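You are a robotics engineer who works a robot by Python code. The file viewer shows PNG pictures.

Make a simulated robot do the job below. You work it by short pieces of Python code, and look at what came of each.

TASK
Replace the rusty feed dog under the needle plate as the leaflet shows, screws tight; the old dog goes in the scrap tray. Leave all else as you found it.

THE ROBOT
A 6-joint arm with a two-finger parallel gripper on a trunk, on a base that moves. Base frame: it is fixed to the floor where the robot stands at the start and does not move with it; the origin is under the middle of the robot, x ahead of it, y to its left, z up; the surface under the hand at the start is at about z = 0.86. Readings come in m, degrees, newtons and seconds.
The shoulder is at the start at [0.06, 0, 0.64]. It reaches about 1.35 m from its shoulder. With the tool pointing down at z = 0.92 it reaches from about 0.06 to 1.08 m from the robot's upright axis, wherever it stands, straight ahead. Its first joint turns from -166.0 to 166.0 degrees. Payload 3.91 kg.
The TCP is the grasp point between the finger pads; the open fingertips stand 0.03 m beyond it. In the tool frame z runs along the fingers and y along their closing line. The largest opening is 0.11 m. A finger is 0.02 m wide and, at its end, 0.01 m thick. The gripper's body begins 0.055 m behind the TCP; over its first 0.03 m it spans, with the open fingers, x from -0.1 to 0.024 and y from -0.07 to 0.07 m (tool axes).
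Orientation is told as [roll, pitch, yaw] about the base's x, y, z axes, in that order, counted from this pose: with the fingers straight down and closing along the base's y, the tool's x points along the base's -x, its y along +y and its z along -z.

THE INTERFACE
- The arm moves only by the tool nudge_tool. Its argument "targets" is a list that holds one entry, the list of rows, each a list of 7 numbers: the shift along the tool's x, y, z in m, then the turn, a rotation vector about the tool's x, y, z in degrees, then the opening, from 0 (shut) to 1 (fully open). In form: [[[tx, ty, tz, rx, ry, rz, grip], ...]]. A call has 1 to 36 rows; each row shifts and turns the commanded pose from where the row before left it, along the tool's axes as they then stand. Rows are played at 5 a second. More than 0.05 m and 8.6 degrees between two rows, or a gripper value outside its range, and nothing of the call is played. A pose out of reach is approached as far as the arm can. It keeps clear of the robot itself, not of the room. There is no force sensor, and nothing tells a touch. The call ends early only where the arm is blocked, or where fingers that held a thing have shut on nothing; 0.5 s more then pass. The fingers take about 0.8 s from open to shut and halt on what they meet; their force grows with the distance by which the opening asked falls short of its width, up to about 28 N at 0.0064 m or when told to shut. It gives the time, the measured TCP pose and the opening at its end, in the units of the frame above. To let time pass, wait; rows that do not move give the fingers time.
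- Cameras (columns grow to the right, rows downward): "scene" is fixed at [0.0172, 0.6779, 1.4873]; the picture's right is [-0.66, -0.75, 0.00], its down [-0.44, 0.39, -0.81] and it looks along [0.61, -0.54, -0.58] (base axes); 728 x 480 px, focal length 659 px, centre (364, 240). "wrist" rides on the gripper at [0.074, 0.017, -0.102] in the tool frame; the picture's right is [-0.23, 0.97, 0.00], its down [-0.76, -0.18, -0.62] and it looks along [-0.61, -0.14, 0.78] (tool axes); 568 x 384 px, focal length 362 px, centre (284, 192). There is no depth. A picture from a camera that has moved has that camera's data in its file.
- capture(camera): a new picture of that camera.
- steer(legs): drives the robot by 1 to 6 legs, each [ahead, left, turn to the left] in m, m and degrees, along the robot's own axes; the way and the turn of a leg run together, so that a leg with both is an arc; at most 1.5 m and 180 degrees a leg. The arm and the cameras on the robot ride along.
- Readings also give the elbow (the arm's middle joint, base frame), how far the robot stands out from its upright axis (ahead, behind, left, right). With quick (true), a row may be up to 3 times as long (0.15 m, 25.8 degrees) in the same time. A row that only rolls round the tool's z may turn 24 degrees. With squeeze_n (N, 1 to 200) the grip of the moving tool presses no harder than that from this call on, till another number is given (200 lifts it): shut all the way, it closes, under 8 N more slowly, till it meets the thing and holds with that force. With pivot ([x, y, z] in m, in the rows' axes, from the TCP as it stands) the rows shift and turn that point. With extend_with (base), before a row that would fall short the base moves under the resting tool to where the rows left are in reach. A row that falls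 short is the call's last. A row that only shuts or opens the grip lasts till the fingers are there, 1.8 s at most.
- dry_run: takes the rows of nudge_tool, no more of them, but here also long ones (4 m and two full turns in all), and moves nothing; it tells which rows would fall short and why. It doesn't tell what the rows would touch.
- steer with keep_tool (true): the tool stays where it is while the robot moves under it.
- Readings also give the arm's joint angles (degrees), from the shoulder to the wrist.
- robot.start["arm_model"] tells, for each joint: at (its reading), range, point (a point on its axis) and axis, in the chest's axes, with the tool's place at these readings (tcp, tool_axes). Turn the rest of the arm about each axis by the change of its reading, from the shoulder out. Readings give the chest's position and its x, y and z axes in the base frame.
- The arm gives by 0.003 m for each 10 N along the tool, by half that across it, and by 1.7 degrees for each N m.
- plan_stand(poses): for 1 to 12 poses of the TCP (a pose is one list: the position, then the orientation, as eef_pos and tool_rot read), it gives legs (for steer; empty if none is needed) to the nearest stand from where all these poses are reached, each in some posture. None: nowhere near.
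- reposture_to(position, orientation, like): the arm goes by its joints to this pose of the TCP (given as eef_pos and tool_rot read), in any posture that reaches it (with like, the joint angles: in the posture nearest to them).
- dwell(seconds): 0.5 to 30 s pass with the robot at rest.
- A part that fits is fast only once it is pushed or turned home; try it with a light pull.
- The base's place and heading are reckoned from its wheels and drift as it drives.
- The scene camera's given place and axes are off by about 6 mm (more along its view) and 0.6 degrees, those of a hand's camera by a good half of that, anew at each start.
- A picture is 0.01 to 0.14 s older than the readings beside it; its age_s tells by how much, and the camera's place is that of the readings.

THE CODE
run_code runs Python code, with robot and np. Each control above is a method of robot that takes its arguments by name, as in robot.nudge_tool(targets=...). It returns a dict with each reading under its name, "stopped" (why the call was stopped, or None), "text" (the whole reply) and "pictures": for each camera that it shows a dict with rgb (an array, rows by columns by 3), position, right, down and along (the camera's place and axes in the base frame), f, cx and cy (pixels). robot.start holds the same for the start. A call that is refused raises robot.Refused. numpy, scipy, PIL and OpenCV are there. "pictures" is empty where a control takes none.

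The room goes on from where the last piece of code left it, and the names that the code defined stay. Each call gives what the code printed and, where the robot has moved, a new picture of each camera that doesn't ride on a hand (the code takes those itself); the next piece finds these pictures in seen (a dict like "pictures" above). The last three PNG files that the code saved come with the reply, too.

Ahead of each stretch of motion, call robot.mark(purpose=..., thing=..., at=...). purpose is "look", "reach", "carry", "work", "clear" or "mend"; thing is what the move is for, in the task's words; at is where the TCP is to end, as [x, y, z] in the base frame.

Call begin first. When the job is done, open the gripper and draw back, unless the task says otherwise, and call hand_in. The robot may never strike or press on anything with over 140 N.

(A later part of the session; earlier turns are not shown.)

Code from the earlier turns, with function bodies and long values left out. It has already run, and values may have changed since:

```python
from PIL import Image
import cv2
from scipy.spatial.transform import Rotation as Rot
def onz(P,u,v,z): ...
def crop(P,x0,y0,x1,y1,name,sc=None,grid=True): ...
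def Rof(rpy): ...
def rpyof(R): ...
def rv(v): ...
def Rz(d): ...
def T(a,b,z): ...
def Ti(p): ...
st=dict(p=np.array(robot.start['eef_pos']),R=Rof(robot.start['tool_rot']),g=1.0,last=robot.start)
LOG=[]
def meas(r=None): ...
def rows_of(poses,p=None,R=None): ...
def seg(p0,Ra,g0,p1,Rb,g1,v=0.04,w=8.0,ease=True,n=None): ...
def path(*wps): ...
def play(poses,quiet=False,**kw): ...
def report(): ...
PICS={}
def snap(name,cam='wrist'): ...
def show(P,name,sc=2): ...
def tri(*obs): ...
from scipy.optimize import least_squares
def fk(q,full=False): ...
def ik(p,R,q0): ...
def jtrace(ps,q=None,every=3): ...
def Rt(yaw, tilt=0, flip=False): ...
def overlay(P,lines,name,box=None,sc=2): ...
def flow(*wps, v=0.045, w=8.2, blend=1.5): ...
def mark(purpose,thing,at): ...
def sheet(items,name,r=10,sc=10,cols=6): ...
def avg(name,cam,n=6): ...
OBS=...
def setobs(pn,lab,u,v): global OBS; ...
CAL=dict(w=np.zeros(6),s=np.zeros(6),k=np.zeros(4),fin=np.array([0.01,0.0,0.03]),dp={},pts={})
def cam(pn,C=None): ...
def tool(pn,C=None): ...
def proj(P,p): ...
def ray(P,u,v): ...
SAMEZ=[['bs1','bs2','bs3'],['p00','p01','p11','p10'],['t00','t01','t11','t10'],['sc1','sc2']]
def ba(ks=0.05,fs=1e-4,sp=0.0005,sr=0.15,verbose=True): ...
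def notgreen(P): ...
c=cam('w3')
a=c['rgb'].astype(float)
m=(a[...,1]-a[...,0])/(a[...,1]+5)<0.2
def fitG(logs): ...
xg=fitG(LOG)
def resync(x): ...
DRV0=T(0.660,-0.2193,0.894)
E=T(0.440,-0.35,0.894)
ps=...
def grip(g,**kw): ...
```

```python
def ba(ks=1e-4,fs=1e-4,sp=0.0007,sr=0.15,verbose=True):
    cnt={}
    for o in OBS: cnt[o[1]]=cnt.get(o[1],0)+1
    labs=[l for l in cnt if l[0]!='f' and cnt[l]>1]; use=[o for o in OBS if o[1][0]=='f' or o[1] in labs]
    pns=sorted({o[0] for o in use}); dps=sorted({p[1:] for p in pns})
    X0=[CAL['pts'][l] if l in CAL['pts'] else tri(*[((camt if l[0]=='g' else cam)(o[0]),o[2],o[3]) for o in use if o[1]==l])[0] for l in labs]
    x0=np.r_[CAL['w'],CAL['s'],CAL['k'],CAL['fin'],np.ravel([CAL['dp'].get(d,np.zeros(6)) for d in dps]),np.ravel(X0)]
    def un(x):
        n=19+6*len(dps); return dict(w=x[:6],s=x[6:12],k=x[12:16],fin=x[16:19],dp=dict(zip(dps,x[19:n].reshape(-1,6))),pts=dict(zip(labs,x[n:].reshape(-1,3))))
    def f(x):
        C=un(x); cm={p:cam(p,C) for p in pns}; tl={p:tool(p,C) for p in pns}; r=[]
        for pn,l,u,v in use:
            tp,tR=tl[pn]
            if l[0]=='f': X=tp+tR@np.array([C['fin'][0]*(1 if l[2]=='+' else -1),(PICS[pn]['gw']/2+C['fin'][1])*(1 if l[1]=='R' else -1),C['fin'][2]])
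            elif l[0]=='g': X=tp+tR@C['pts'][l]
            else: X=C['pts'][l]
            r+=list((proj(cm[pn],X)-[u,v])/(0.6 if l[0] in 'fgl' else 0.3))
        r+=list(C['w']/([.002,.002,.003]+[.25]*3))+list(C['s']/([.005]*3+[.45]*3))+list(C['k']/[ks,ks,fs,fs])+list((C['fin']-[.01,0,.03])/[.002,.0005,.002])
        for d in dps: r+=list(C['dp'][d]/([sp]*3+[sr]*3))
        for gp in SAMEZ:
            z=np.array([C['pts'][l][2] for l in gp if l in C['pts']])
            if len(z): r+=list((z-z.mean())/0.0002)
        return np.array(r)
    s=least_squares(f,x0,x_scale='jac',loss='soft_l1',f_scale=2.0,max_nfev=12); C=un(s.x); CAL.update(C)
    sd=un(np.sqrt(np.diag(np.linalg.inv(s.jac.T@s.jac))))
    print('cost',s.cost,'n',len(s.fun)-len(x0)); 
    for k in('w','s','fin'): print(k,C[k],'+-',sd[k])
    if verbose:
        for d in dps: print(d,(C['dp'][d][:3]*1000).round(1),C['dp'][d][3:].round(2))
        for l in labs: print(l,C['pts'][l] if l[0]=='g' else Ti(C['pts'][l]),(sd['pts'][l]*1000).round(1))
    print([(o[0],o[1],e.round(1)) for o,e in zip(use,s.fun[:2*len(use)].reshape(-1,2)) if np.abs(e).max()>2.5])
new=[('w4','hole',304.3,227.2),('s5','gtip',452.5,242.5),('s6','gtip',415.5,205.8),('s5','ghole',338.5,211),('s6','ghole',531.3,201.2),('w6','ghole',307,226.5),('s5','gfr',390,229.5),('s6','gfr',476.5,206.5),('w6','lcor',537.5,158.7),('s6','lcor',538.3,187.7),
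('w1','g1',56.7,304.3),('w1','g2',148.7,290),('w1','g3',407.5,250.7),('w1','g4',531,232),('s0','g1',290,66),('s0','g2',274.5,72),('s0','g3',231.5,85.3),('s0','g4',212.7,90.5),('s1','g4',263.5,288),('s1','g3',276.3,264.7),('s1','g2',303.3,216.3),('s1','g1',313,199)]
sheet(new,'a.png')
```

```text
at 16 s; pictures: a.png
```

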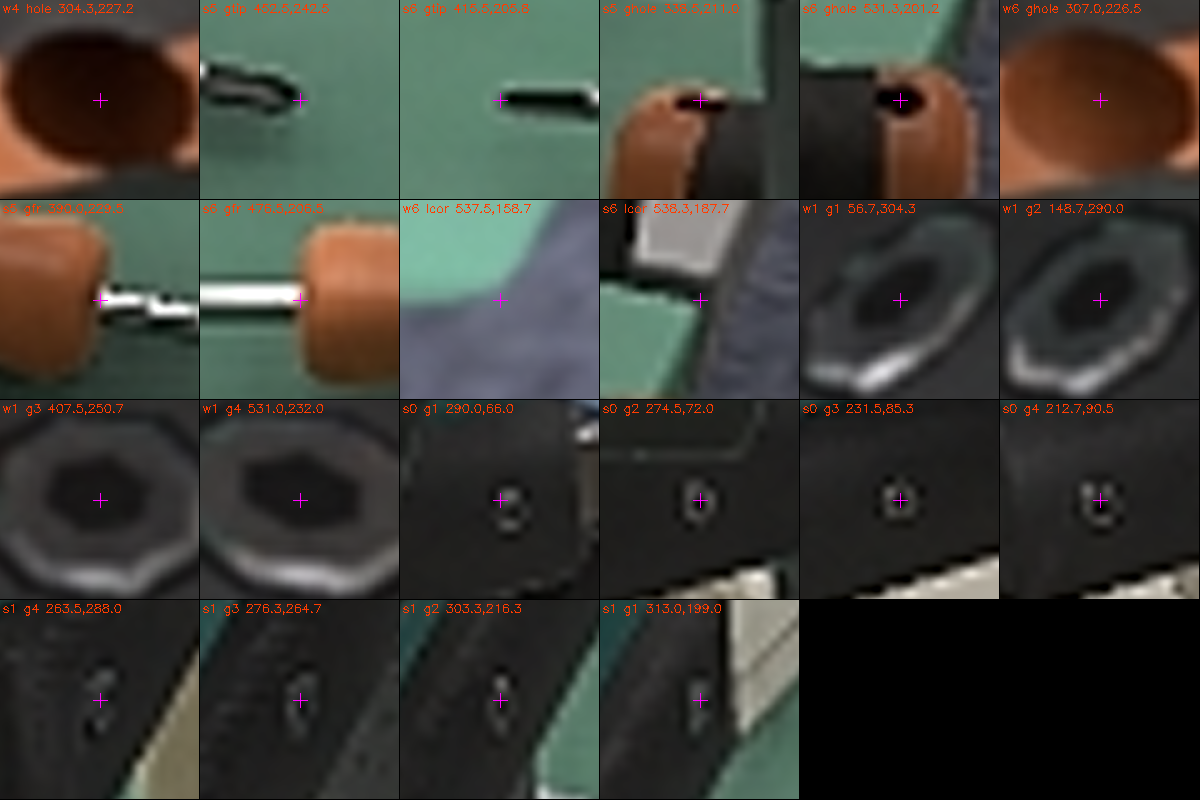

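```python
def camt(pn):
    c=dict(cam(pn)); tp,tR=tool(pn); c['position']=tR.T@(c['position']-tp)
    for k in('right','down','along'): c[k]=tR.T@c[k]
    return c
for o in new: setobs(*o)
setobs('s0','g1',290.8,66.8); setobs('s6','lcor',538,188.3); setobs('w6','lcor',538.5,159)
ba()
for uv in ((20,159),(200,159),(400,159)): print(Ti(onz(cam('w6'),*uv,0.859)))
```

```text
cost 20.222759716775634 n 82
w [ 0.0006 -0.0029 -0.004  -0.0213 -0.0916  0.1053] +- [0.0006 0.0004 0.0019 0.1426 0.1276 0.0878]
s [ 0.0038 -0.0063 -0.0054 -0.0695  0.5895 -0.0402] +- [0.0018 0.0015 0.0023 0.0876 0.0837 0.1294]
fin [0.0093 0.0004 0.0307] +- [0.0001 0.0003 0.0018]
0 [0.7 0.7 0.4] [ 0.13 -0.08  0.04]
1 [-0.1 -0.2 -0.3] [-0.04  0.02 -0.07]
2 [-0.5 -0.3  0. ] [-0.06  0.03 -0.02]
3 [0.2 0.3 0.1] [ 0.02 -0.02  0.01]
4 [-0.1 -0.2 -0.1] [-0.  0. -0.]
5 [-0.2 -0.1 -0.1] [-0.  0.  0.]
6 [-0.1 -0.1 -0.1] [0.02 0.01 0.01]
bs1 [0.574  0.0065 0.8689] [1.2 1.  2.7]
bs2 [0.5774 0.2444 0.8689] [1.  0.7 2.7]
bs3 [0.6654 0.2432 0.8689] [1.3 0.8 2.7]
sc1 [0.6201 0.139  0.9369] [1.1 0.6 2.4]
sc2 [0.6212 0.2112 0.9369] [1.  0.6 2.4]
p01 [0.5934 0.2213 0.9347] [0.9 0.6 2.4]
p11 [0.6493 0.2204 0.9346] [1.1 0.7 2.4]
lf [0.7635 0.0785 0.8616] [2.1 0.8 3. ]
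hole [ 0.6931 -0.2178  0.888 ] [0.9 0.5 2.1]
p00 [0.5922 0.1291 0.9346] [1.  0.6 2.4]
p10 [0.6481 0.1283 0.9346] [1.2 0.6 2.4]
t00 [0.5898 0.0214 1.0292] [1.1 0.8 2.2]
t01 [0.5906 0.0651 1.0291] [1.  0.6 2.2]
t11 [0.6481 0.0647 1.0291] [1.1 0.6 2.2]
t10 [0.6472 0.0212 1.0292] [1.2 0.7 2.2]
gtip [ 0.1566 -0.0116  0.0319] [0.9 1.6 2.2]
ghole [-0.0329 -0.0005  0.0058] [0.9 0.3 2. ]
gfr [ 0.0545 -0.004   0.025 ] [0.9 1.4 2.2]
g1 [ 0.0225 -0.0458 -0.062 ] [1. 1. 2.]
g2 [ 0.0223 -0.0254 -0.0618] [1.  0.7 2. ]
g3 [ 0.0221  0.025  -0.0617] [0.8 0.3 1.9]
g4 [ 0.022   0.0458 -0.0617] [0.7 0.3 1.9]
lcor [ 0.4115 -0.4734  0.8582] [0.8 1.9 2.5]
[]
[ 0.4166 -0.2119  0.859 ]
[ 0.415  -0.3027  0.859 ]
[ 0.4132 -0.4033  0.859 ]
at 16 s; pictures: none, as the robot has not moved
```

```python
c=camt('w5'); a=c['rgb'].astype(float)
crop(PICS['w6'],190,0,370,245,'a.png',5)
def sil(c,l,r,z):
    o,d1=ray(c,*l);_,d2=ray(c,*r); d=(d1+d2);d/=np.linalg.norm(d); t=(z-o[2])/d[2]; return o+d*t, 2*t*np.linalg.norm(np.cross(d,d1))
print(onz(c,236.5,1,0.025))
print(sil(c,(210,28),(287,12),0.0245)); print(sil(c,(234.5,86.5),(299,60),0.0235)); print(sil(c,(252,150),(330,128),0.022));print(sil(c,(277,218),(346,201),0.020))
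c=camt('w4'); print(onz(c,236.5,1,0.025))
print(sil(c,(208,28),(286,12),0.0245)); print(sil(c,(232,86.5),(297.5,61),0.0235));print(sil(c,(275,218),(344,196),0.020))
crop(PICS['w0'],0,50,160,180,'b.png')
```

```text
[ 0.0539 -0.006   0.025 ]
(array([ 0.0476, -0.0038,  0.0245]), np.float64(0.0261572692057394))
(array([ 0.0291, -0.0025,  0.0235]), np.float64(0.02510953306674054))
(array([0.0012, 0.0002, 0.022 ]), np.float64(0.032580901171854006))
(array([-0.0364,  0.0015,  0.02  ]), np.float64(0.03272422459177683))
[ 0.0539 -0.006   0.025 ]
(array([ 0.0477, -0.0043,  0.0245]), np.float64(0.026479422848275886))
(array([ 0.0291, -0.0032,  0.0235]), np.float64(0.02534953431608125))
(array([-0.0347,  0.0009,  0.02  ]), np.float64(0.03316774834761835))
at 16 s; pictures: a.png, b.png
```

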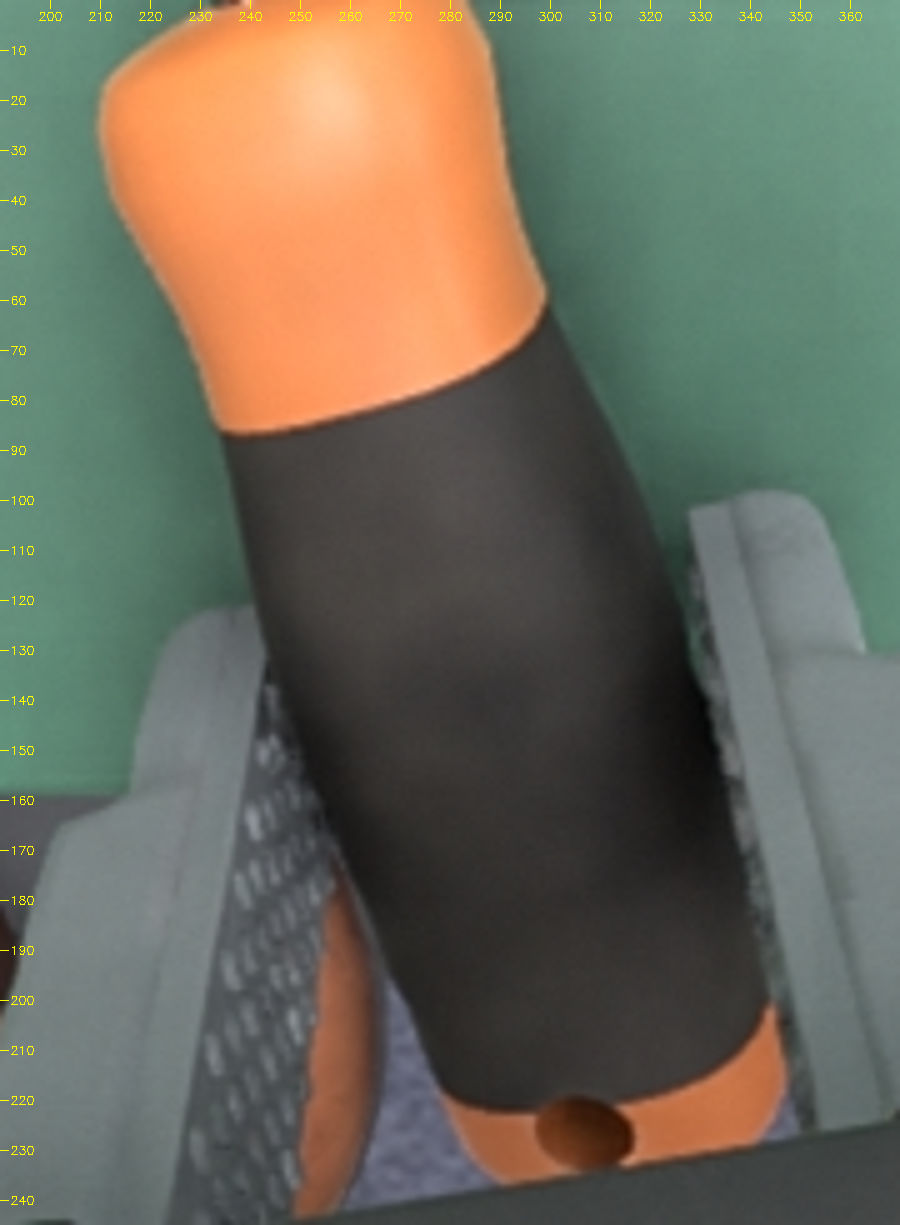

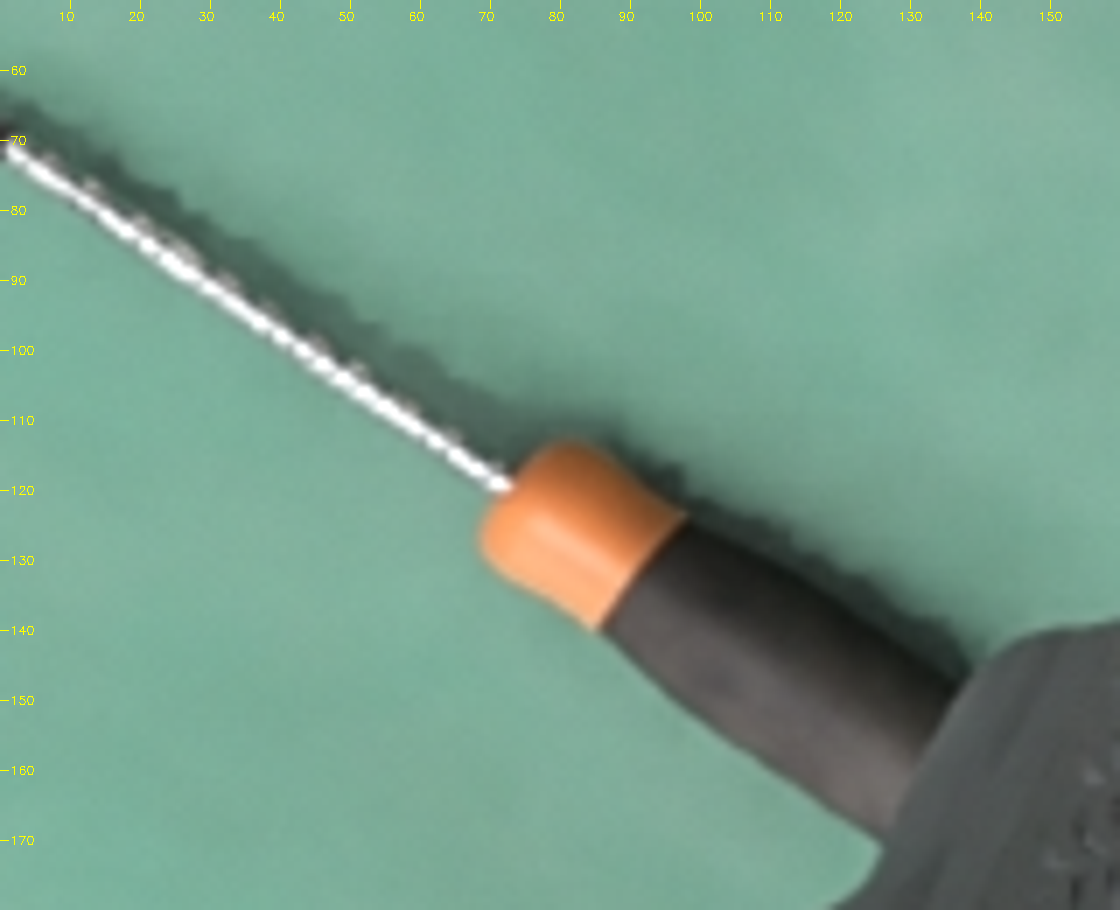

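```python
E=T(0.444,-0.35,0.894)
mark('carry','screwdriver',E)
play(flow(dict(p=E,R=Rt(8,0,True),v=0.008,w=3)))
grip(0.42)
show(snap('w7'),'a.png'); crop(snap('s7','scene'),400,120,580,260,'b.png')
```

```text
t 17.1 pos [ 0.5491 -0.1294  0.8955] tab [ 0.443  -0.3493  0.8955] rot [-0.2, 0.3, -147.0] grip 0.0333 
  err mm(tab) [-1.0332  0.6641  1.5   ] deg [ 0.33 -0.14  0.  ] j [14.9, -7.4, 0.0, 116.1, 0.3, 71.1, 132.0]
t 17.7 pos [ 0.549  -0.1285  0.8944] tab [ 0.4433 -0.3485  0.8944] rot [0.0, 0.3, -147.0] grip 0.0463 
  err mm(tab) [-0.7435  1.522   0.4   ] deg [ 0.16 -0.25  0.  ] j [14.8, -7.4, 0.0, 116.2, 0.1, 71.0, 132.2]
at 18 s; pictures: scene, a.png, b.png
```

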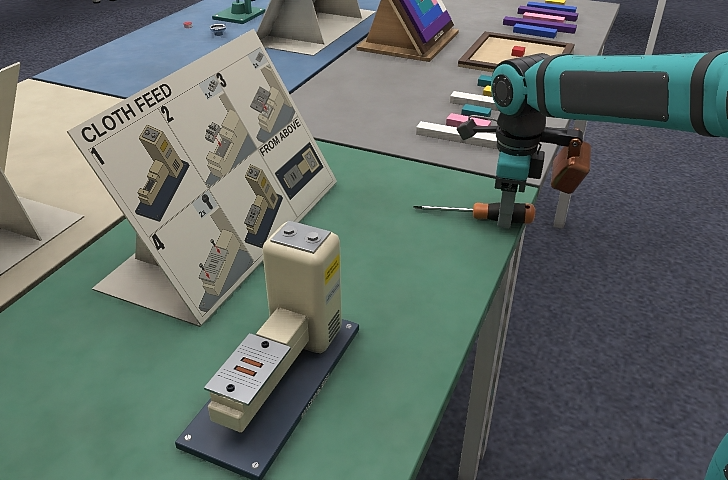

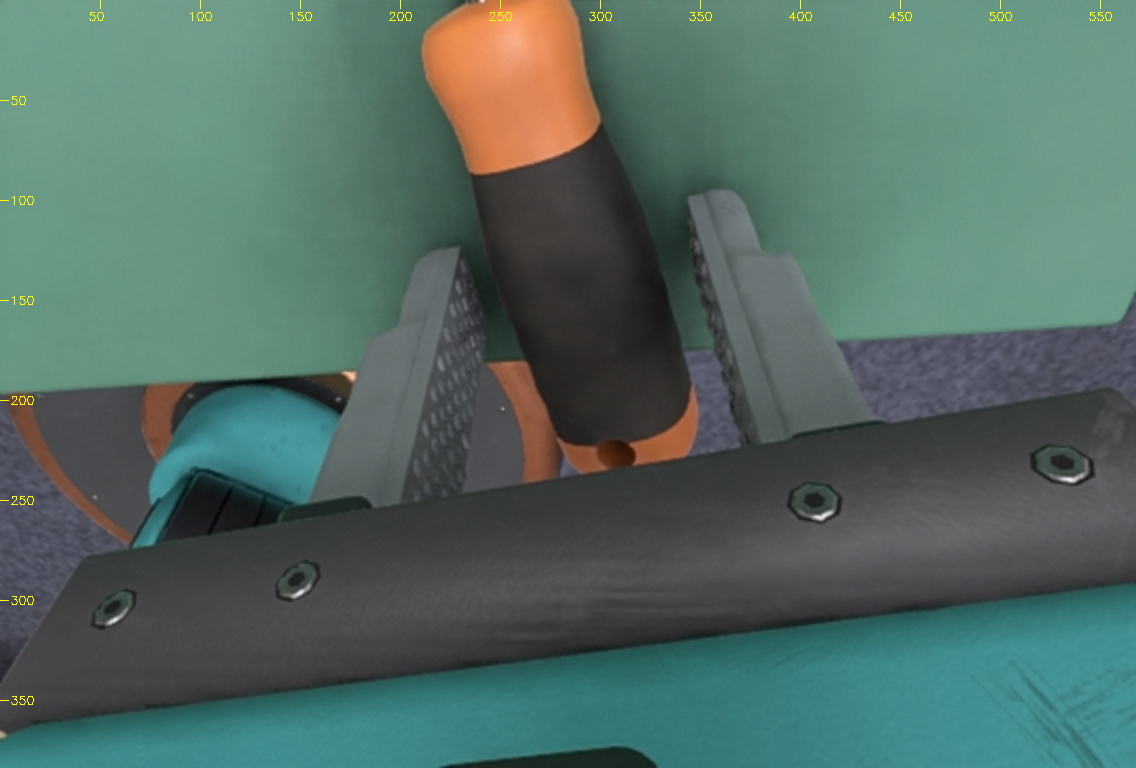

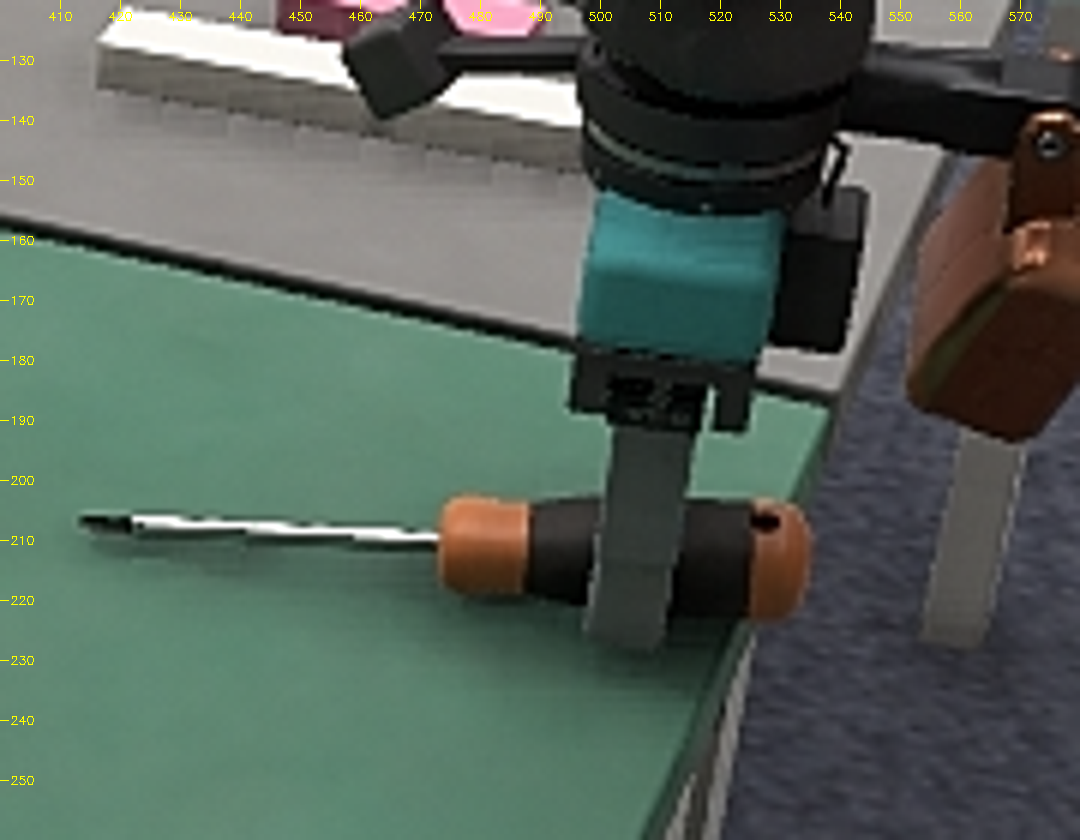

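```python
p,R=meas(); H=p+R@np.array([-0.012,0.0012,0.0205]); H[2]=0.8745; print(Ti(H))
def swing(pa,pb,ya,yb,ta,tb,ga,gb,n=13):
    wt=np.ones(n);wt[0]=wt[-1]=0.5; out=[]
    h=lambda th:0.031*np.cos(np.radians(th))+0.0095*np.sin(np.radians(th))
    for s in np.cumsum(wt)/wt.sum():
        th=ta+(tb-ta)*s; q=pa+(pb-pa)*s; q[2]=h(th)+(pa[2]-h(ta))*(1-s)+(pb[2]-h(tb))*s+0.006*np.sin(np.pi*s)
        out.append((q,Rt(ya+(yb-ya)*s,th,True),ga+(gb-ga)*min(1,3*s)))
    return out
mark('reach','screwdriver',H)
play(swing(st['p'].copy(),H,8,12,0,86.3,0.42,0.48))
show(snap('w8'),'a.png'); crop(snap('s8','scene'),400,130,640,300,'b.png')
p,R=meas()
overlay(cam('w8'),[[p+R@[0,0,z]] for z in np.arange(-0.03,0.18,0.02)],'a.png')
overlay(cam('s8'),[[p+R@[0,0,z]] for z in np.arange(-0.03,0.18,0.02)],'b.png',(400,130,640,300),5)
```

```text
[ 0.4316 -0.3513  0.8745]
t 21.5 pos [ 0.538  -0.1348  0.8757] tab [ 0.4306 -0.3495  0.8757] rot [-2.6, 86.2, -146.0] grip 0.0524 
  err mm(tab) [-1.0221  1.7825  1.2   ] deg [ 0.08  0.18 -0.41] j [39.4, -6.8, 0.0, 140.4, 96.9, 77.4, 46.2]
at 21 s; pictures: scene, a.png, b.png
```

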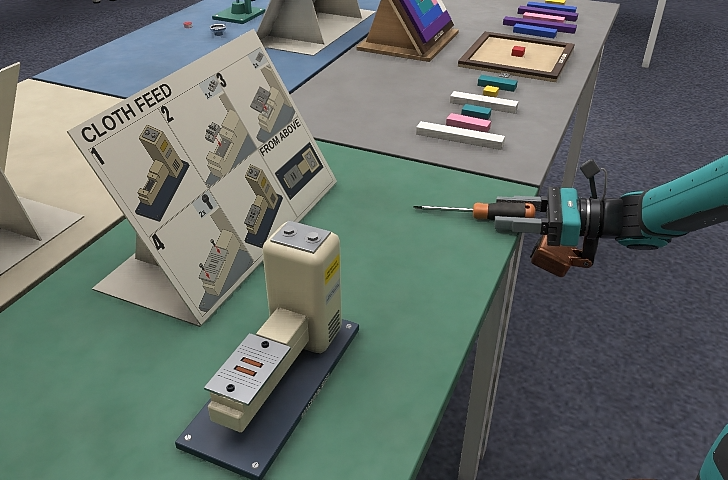

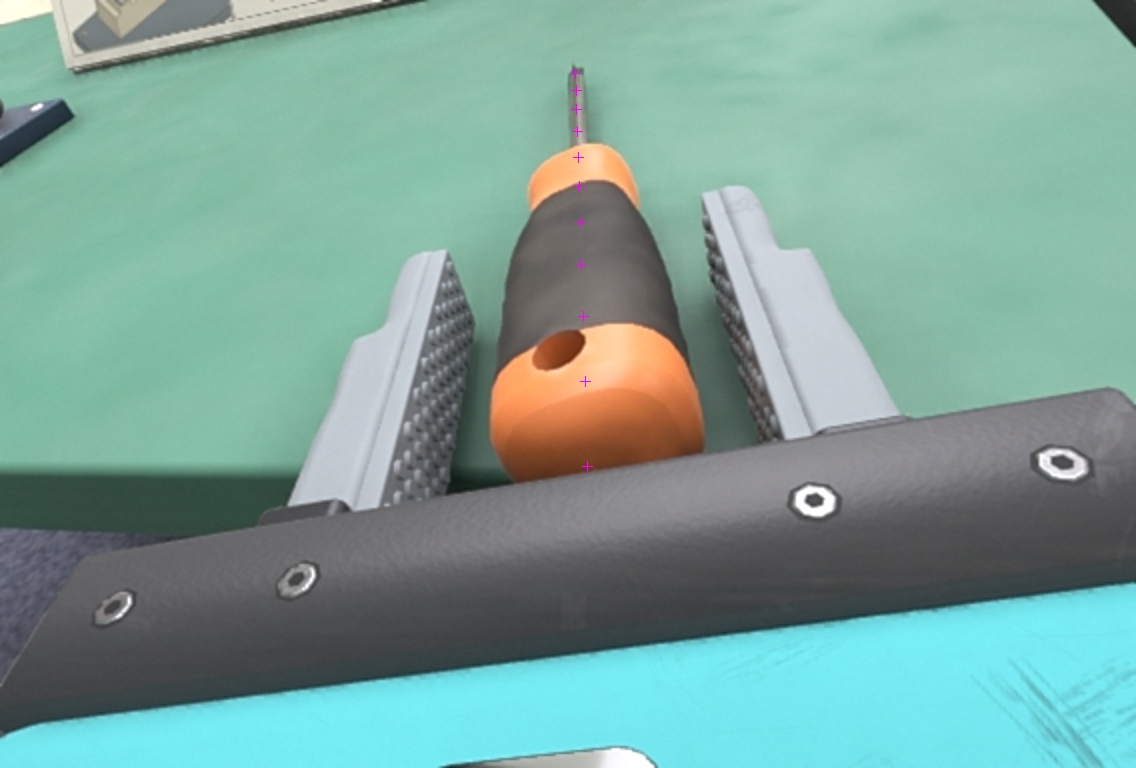

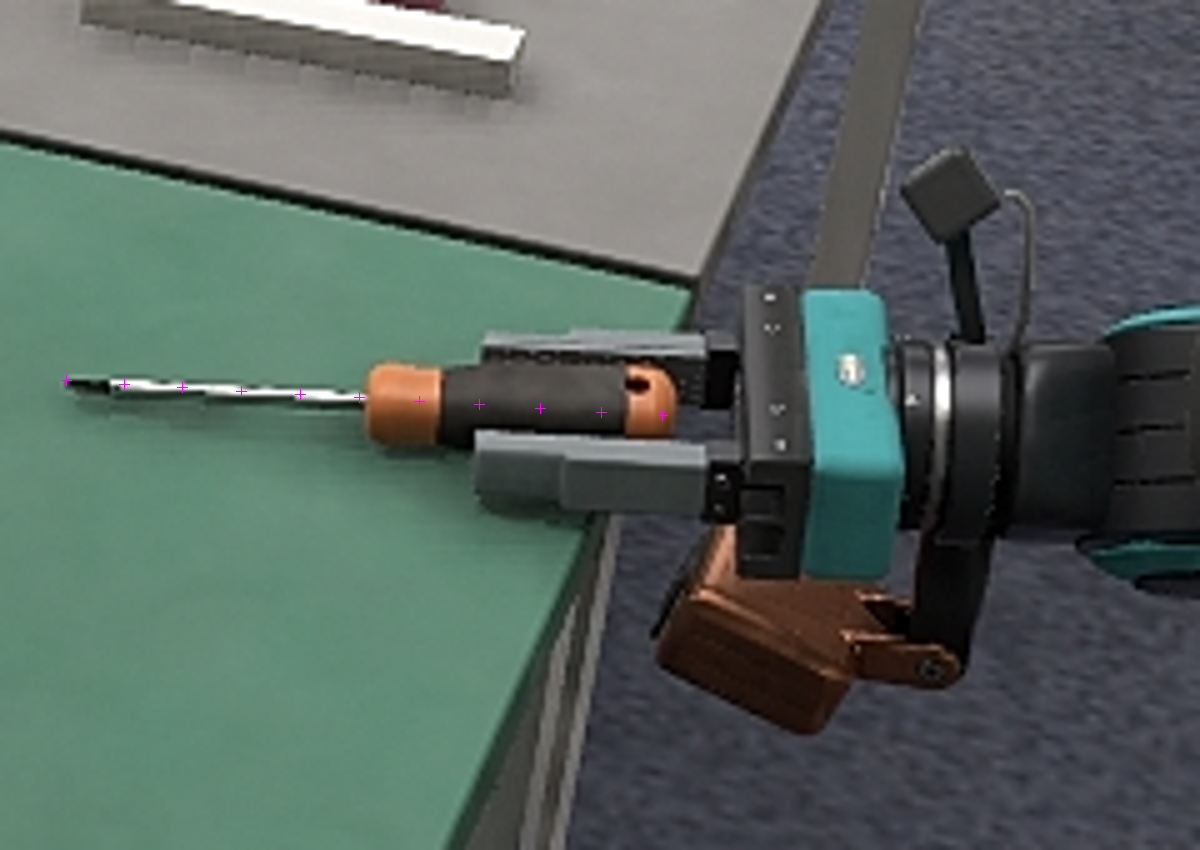

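```python
print(tri((camt('w8'),288.5,33),(camt('s8'),413,207)))
grip(0)
HP,HR=st['p'].copy(),st['R'].copy()
snap('w9');snap('s9','scene')
p,R=meas()
overlay(cam('w9'),[[p+R@[0,0,z]] for z in np.arange(-0.03,0.18,0.02)],'a.png',(180,0,400,250),4)
overlay(cam('s9'),[[p+R@[0,0,z]] for z in np.arange(-0.03,0.18,0.02)],'b.png',(400,170,560,250),7)
crop(PICS['w9'],265,15,315,65,'c.png',16)
```

```text
(array([0.0002, 0.0002, 0.1709]), [array([-0.8,  2.8]), array([-0.2, -1.1])])
t 22.4 pos [ 0.5381 -0.1348  0.8756] tab [ 0.4307 -0.3496  0.8756] rot [-4.7, 86.2, -147.9] grip 0.0328 
  err mm(tab) [-0.9315  1.7402  1.1   ] deg [ 0.2   0.26 -0.21] j [39.4, -6.8, 0.0, 140.4, 97.0, 77.4, 46.3]
at 22 s; pictures: scene, a.png, b.png, c.png
```

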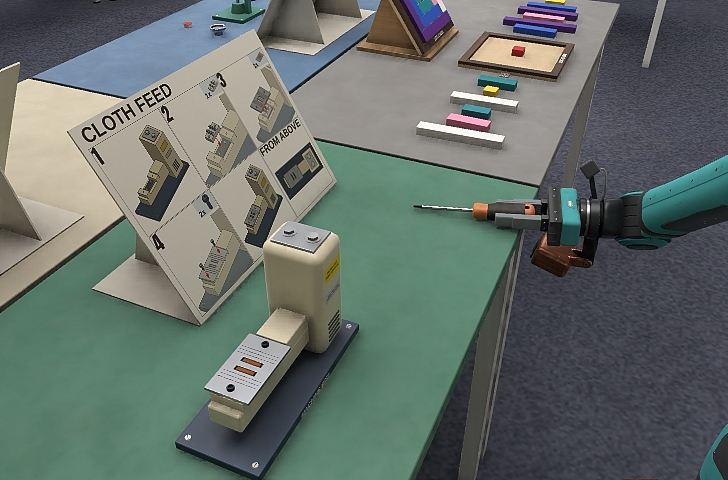

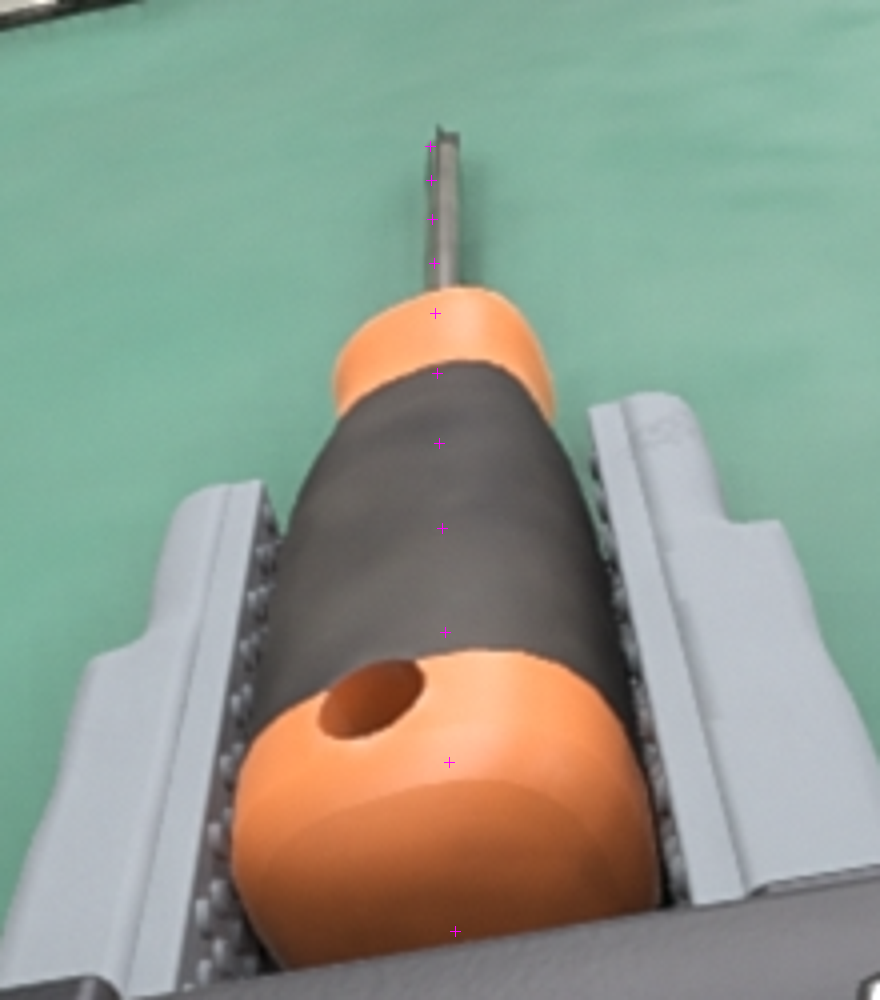

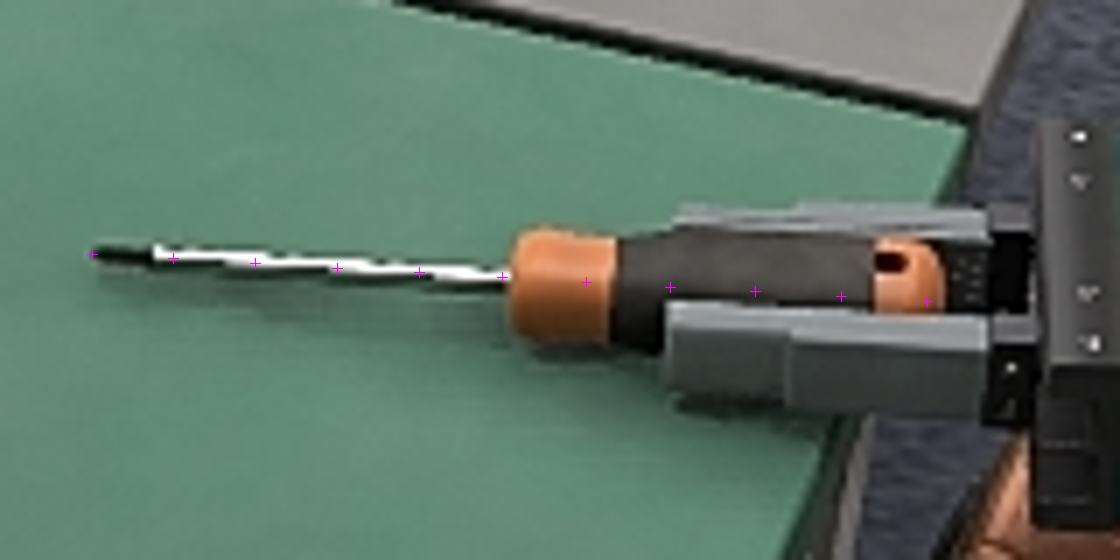

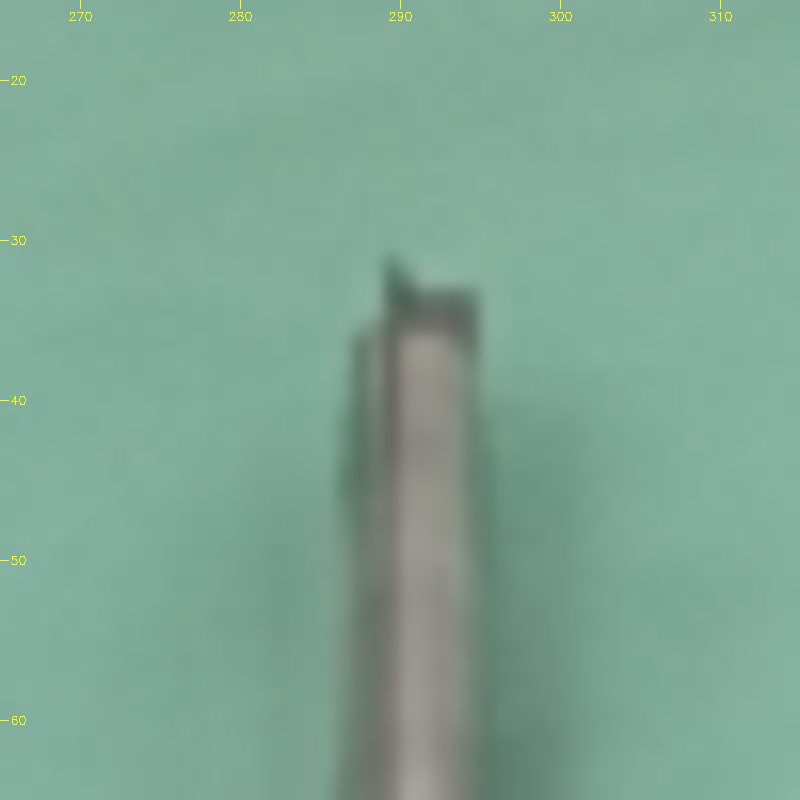

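```python
TIP=np.array([0.0,0.0025,0.171])
SC={k:CAL['pts'][k].copy() for k in('sc1','sc2')}
Y0=-138
Rg=Rt(Y0); pg=SC['sc2']+[0,0,0.025]-Rg@TIP
ps=flow(dict(p=HP+[0,0,0.05]),dict(p=T(.43,-.28,1.02),R=Rt(12,70,True)),dict(p=T(.47,.08,1.17),R=Rt(35,12,True)),dict(p=pg,R=Rg),blend=2)
jtrace(ps); print(np.array([Ti(p+R@TIP) for p,R,g in ps]).round(3))
roll=[(pg,Rt(Y0+d),0) for d in np.arange(20,321,30)]
print(robot.dry_run(targets=[rows_of(ps+roll)])['text'])
```

```text
0 [ 0.432 -0.351  0.885] [ 39.  -7. 139.  97.  78.  47.] 
3 [ 0.431 -0.306  0.985] [ 36. -19. 133.  84.  69.  69.] 
6 [ 0.439 -0.202  1.052] [ 21. -28. 125.  57.  62.  97.] 
9 [ 0.452 -0.085  1.101] [ -4. -29. 115.  27.  65. 128.] 
12 [0.465 0.033 1.151] [-29. -22. 102.   8.  82. 152.] 
15 [0.527 0.131 1.156] [-42. -10.  92.   2.  92. 160.] 
18 [0.612 0.206 1.135] [-47.   2.  82.   0.  96. 161.] 
19 [0.62  0.213 1.133] [-48.   3.  81.   0.  97. 161.] 
[[ 0.599 -0.318  0.874]
 [ 0.599 -0.314  0.899]
 [ 0.597 -0.299  0.926]
 [ 0.593 -0.274  0.943]
 [ 0.589 -0.245  0.956]
 [ 0.584 -0.208  0.961]
 [ 0.578 -0.166  0.961]
 [ 0.571 -0.126  0.962]
 [ 0.563 -0.087  0.964]
 [ 0.552 -0.049  0.968]
 [ 0.541 -0.012  0.973]
 [ 0.529  0.024  0.98 ]
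 [ 0.516  0.058  0.989]
 [ 0.51   0.09   0.997]
 [ 0.522  0.118  0.995]
 [ 0.546  0.142  0.986]
 [ 0.572  0.165  0.978]
 [ 0.597  0.189  0.97 ]
 [ 0.615  0.205  0.964]
 [ 0.621  0.211  0.962]]
every row is in reach
at 22 s; pictures: scene
```

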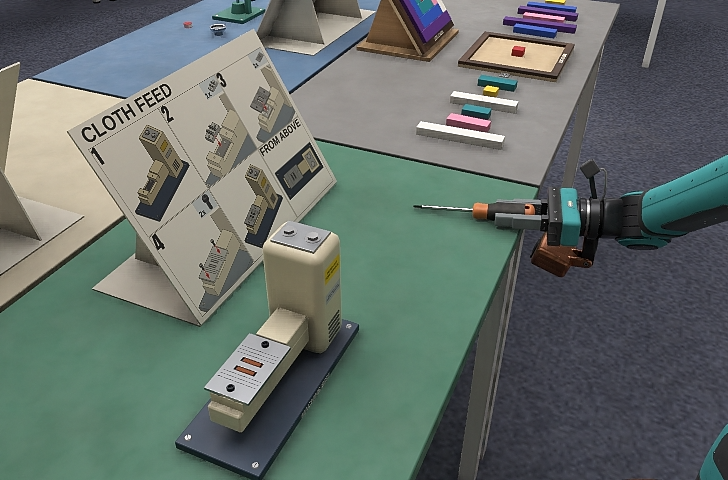

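```python
pg=SC['sc2']+[0,0,0.022]-Rg@TIP
mark('carry','screwdriver to the outer screw',pg)
play(flow(dict(p=HP+[0,0,0.05]),dict(p=T(.425,-.28,1.02),R=Rt(12,70,True)),dict(p=T(.465,.08,1.17),R=Rt(35,12,True)),dict(p=pg,R=Rg),blend=2))
N=[10]
def look(X=None,tip=True,rw=30,rs=30,name='a.png',pts=()):
    n=str(N[0]);N[0]+=1; snap('w'+n);snap('s'+n,'scene'); p,R=meas(); t=p+R@TIP; X=t if X is None else X; ims=[]
    for pn,r in(('w'+n,rw),('s'+n,rs)):
        c=cam(pn); u,v=proj(c,X).round().astype(int); crop(c,u-r,v-r,u+r,v+r,'_t.jpg',int(720/(2*r))); a=np.array(Image.open('_t.jpg')); sc=int(720/(2*r))
        a=np.array(Image.fromarray(a))
        for q,col in ([(t,(255,0,255))] if tip else [])+[(q,(0,255,255)) for q in pts]:
            uv=(proj(c,q)-[u-r,v-r])*sc; cv2.drawMarker(a,tuple(map(int,uv.round())),col,0,8,1)
        ims.append(cv2.resize(a,(720,720))); 
        if tip: print(pn,'tip px',proj(c,t).round(1))
    Image.fromarray(np.hstack(ims)).save(name); return n
n=look(pts=[SC['sc2']]); show(PICS['w'+n],'b.png')
```

```text
t 27.7 pos [0.4703 0.4551 1.1333] tab [0.6186 0.2137 1.1333] rot [0.2, 0.2, -113.0] grip 0.0328 
  err mm(tab) [-0.9386  0.693   3.395 ] deg [ 0.11 -0.26 -0.  ] j [-48.1, 2.4, 0.0, 80.9, -0.1, 96.3, 161.1]
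w10 tip px [290.9  35.3]
s10 tip px [227.5 371.9]
at 28 s; pictures: scene, a.png, b.png
```

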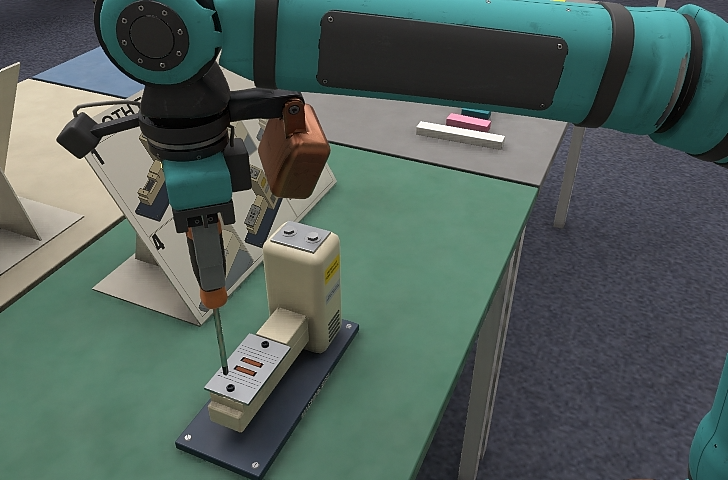

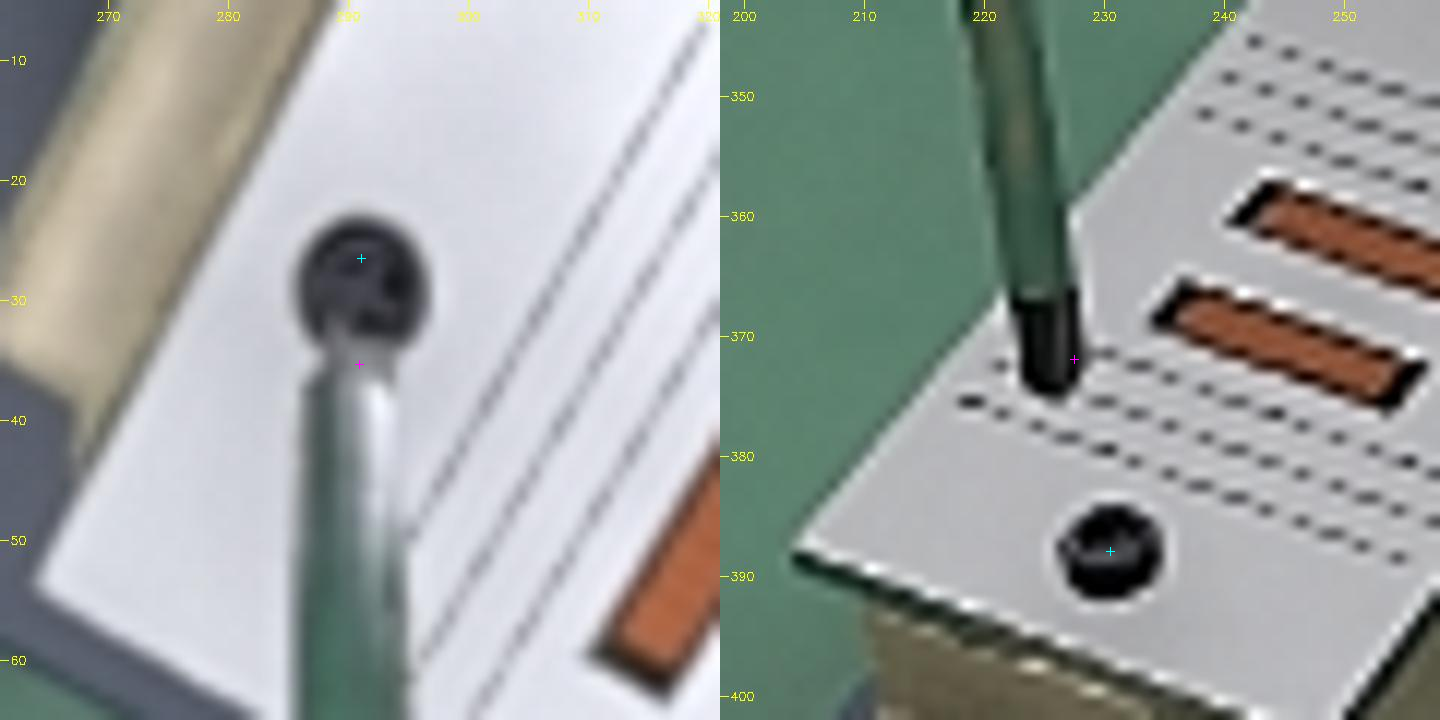

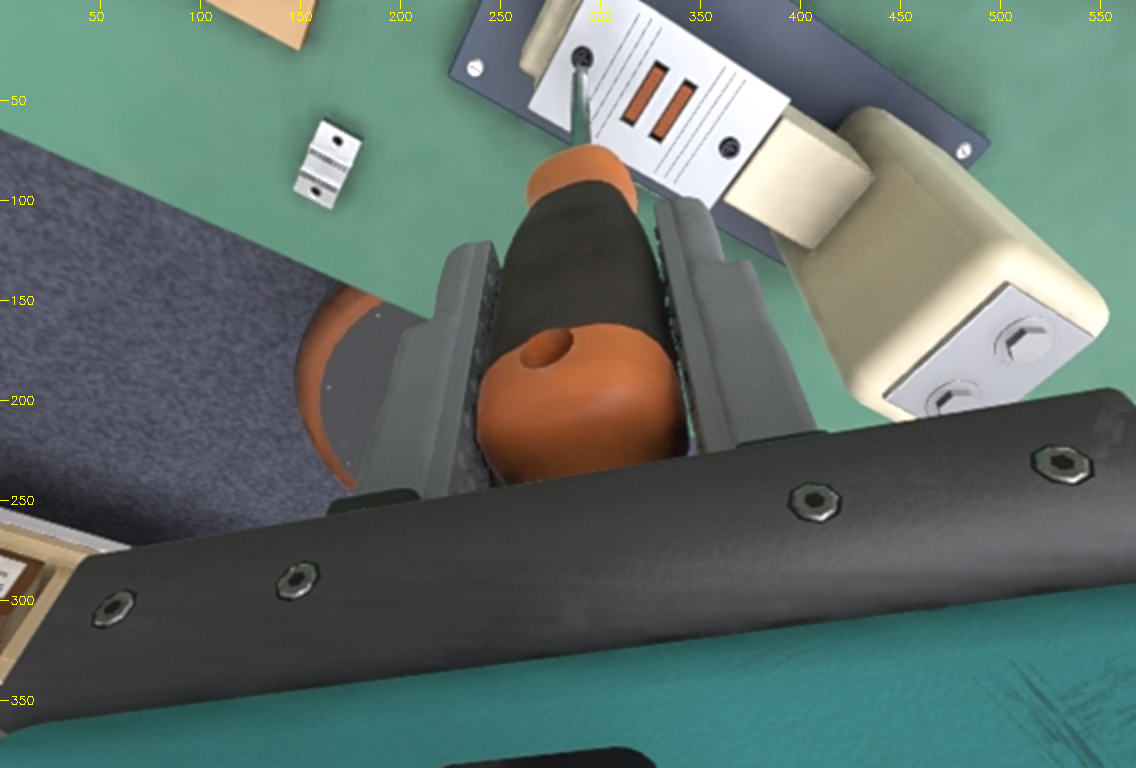

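```python
new=[('w10','sc2',291.1,28.9),('w10','sc1',364.8,73.8),('w10','bs2',237.7,34),('w10','bs1',None,None),('w10','bs4',482,75.3),('w10','p01',263.7,53.7),('w10','p10',395.3,51.3),('w10','t11',503.3,141.7),('w10','t10',546,167),('w10','t01',443.5,199),('w8','bs1',19,53.5),
('w10','d1',168.6,70.6),('w1','d1',255.4,17),('w10','d2',157.8,95.6),('w10','k00',150.3,24.7),('w1','k00',283.6,50.2),('s10','gt2',225.6,375.3),('s9','gt2',413.3,206.5)]
new=[o for o in new if o[2] is not None]
sheet(new,'a.png'); crop(PICS['w10'],130,45,200,115,'b.png',12)
```

```text
at 28 s; pictures: a.png, b.png
```

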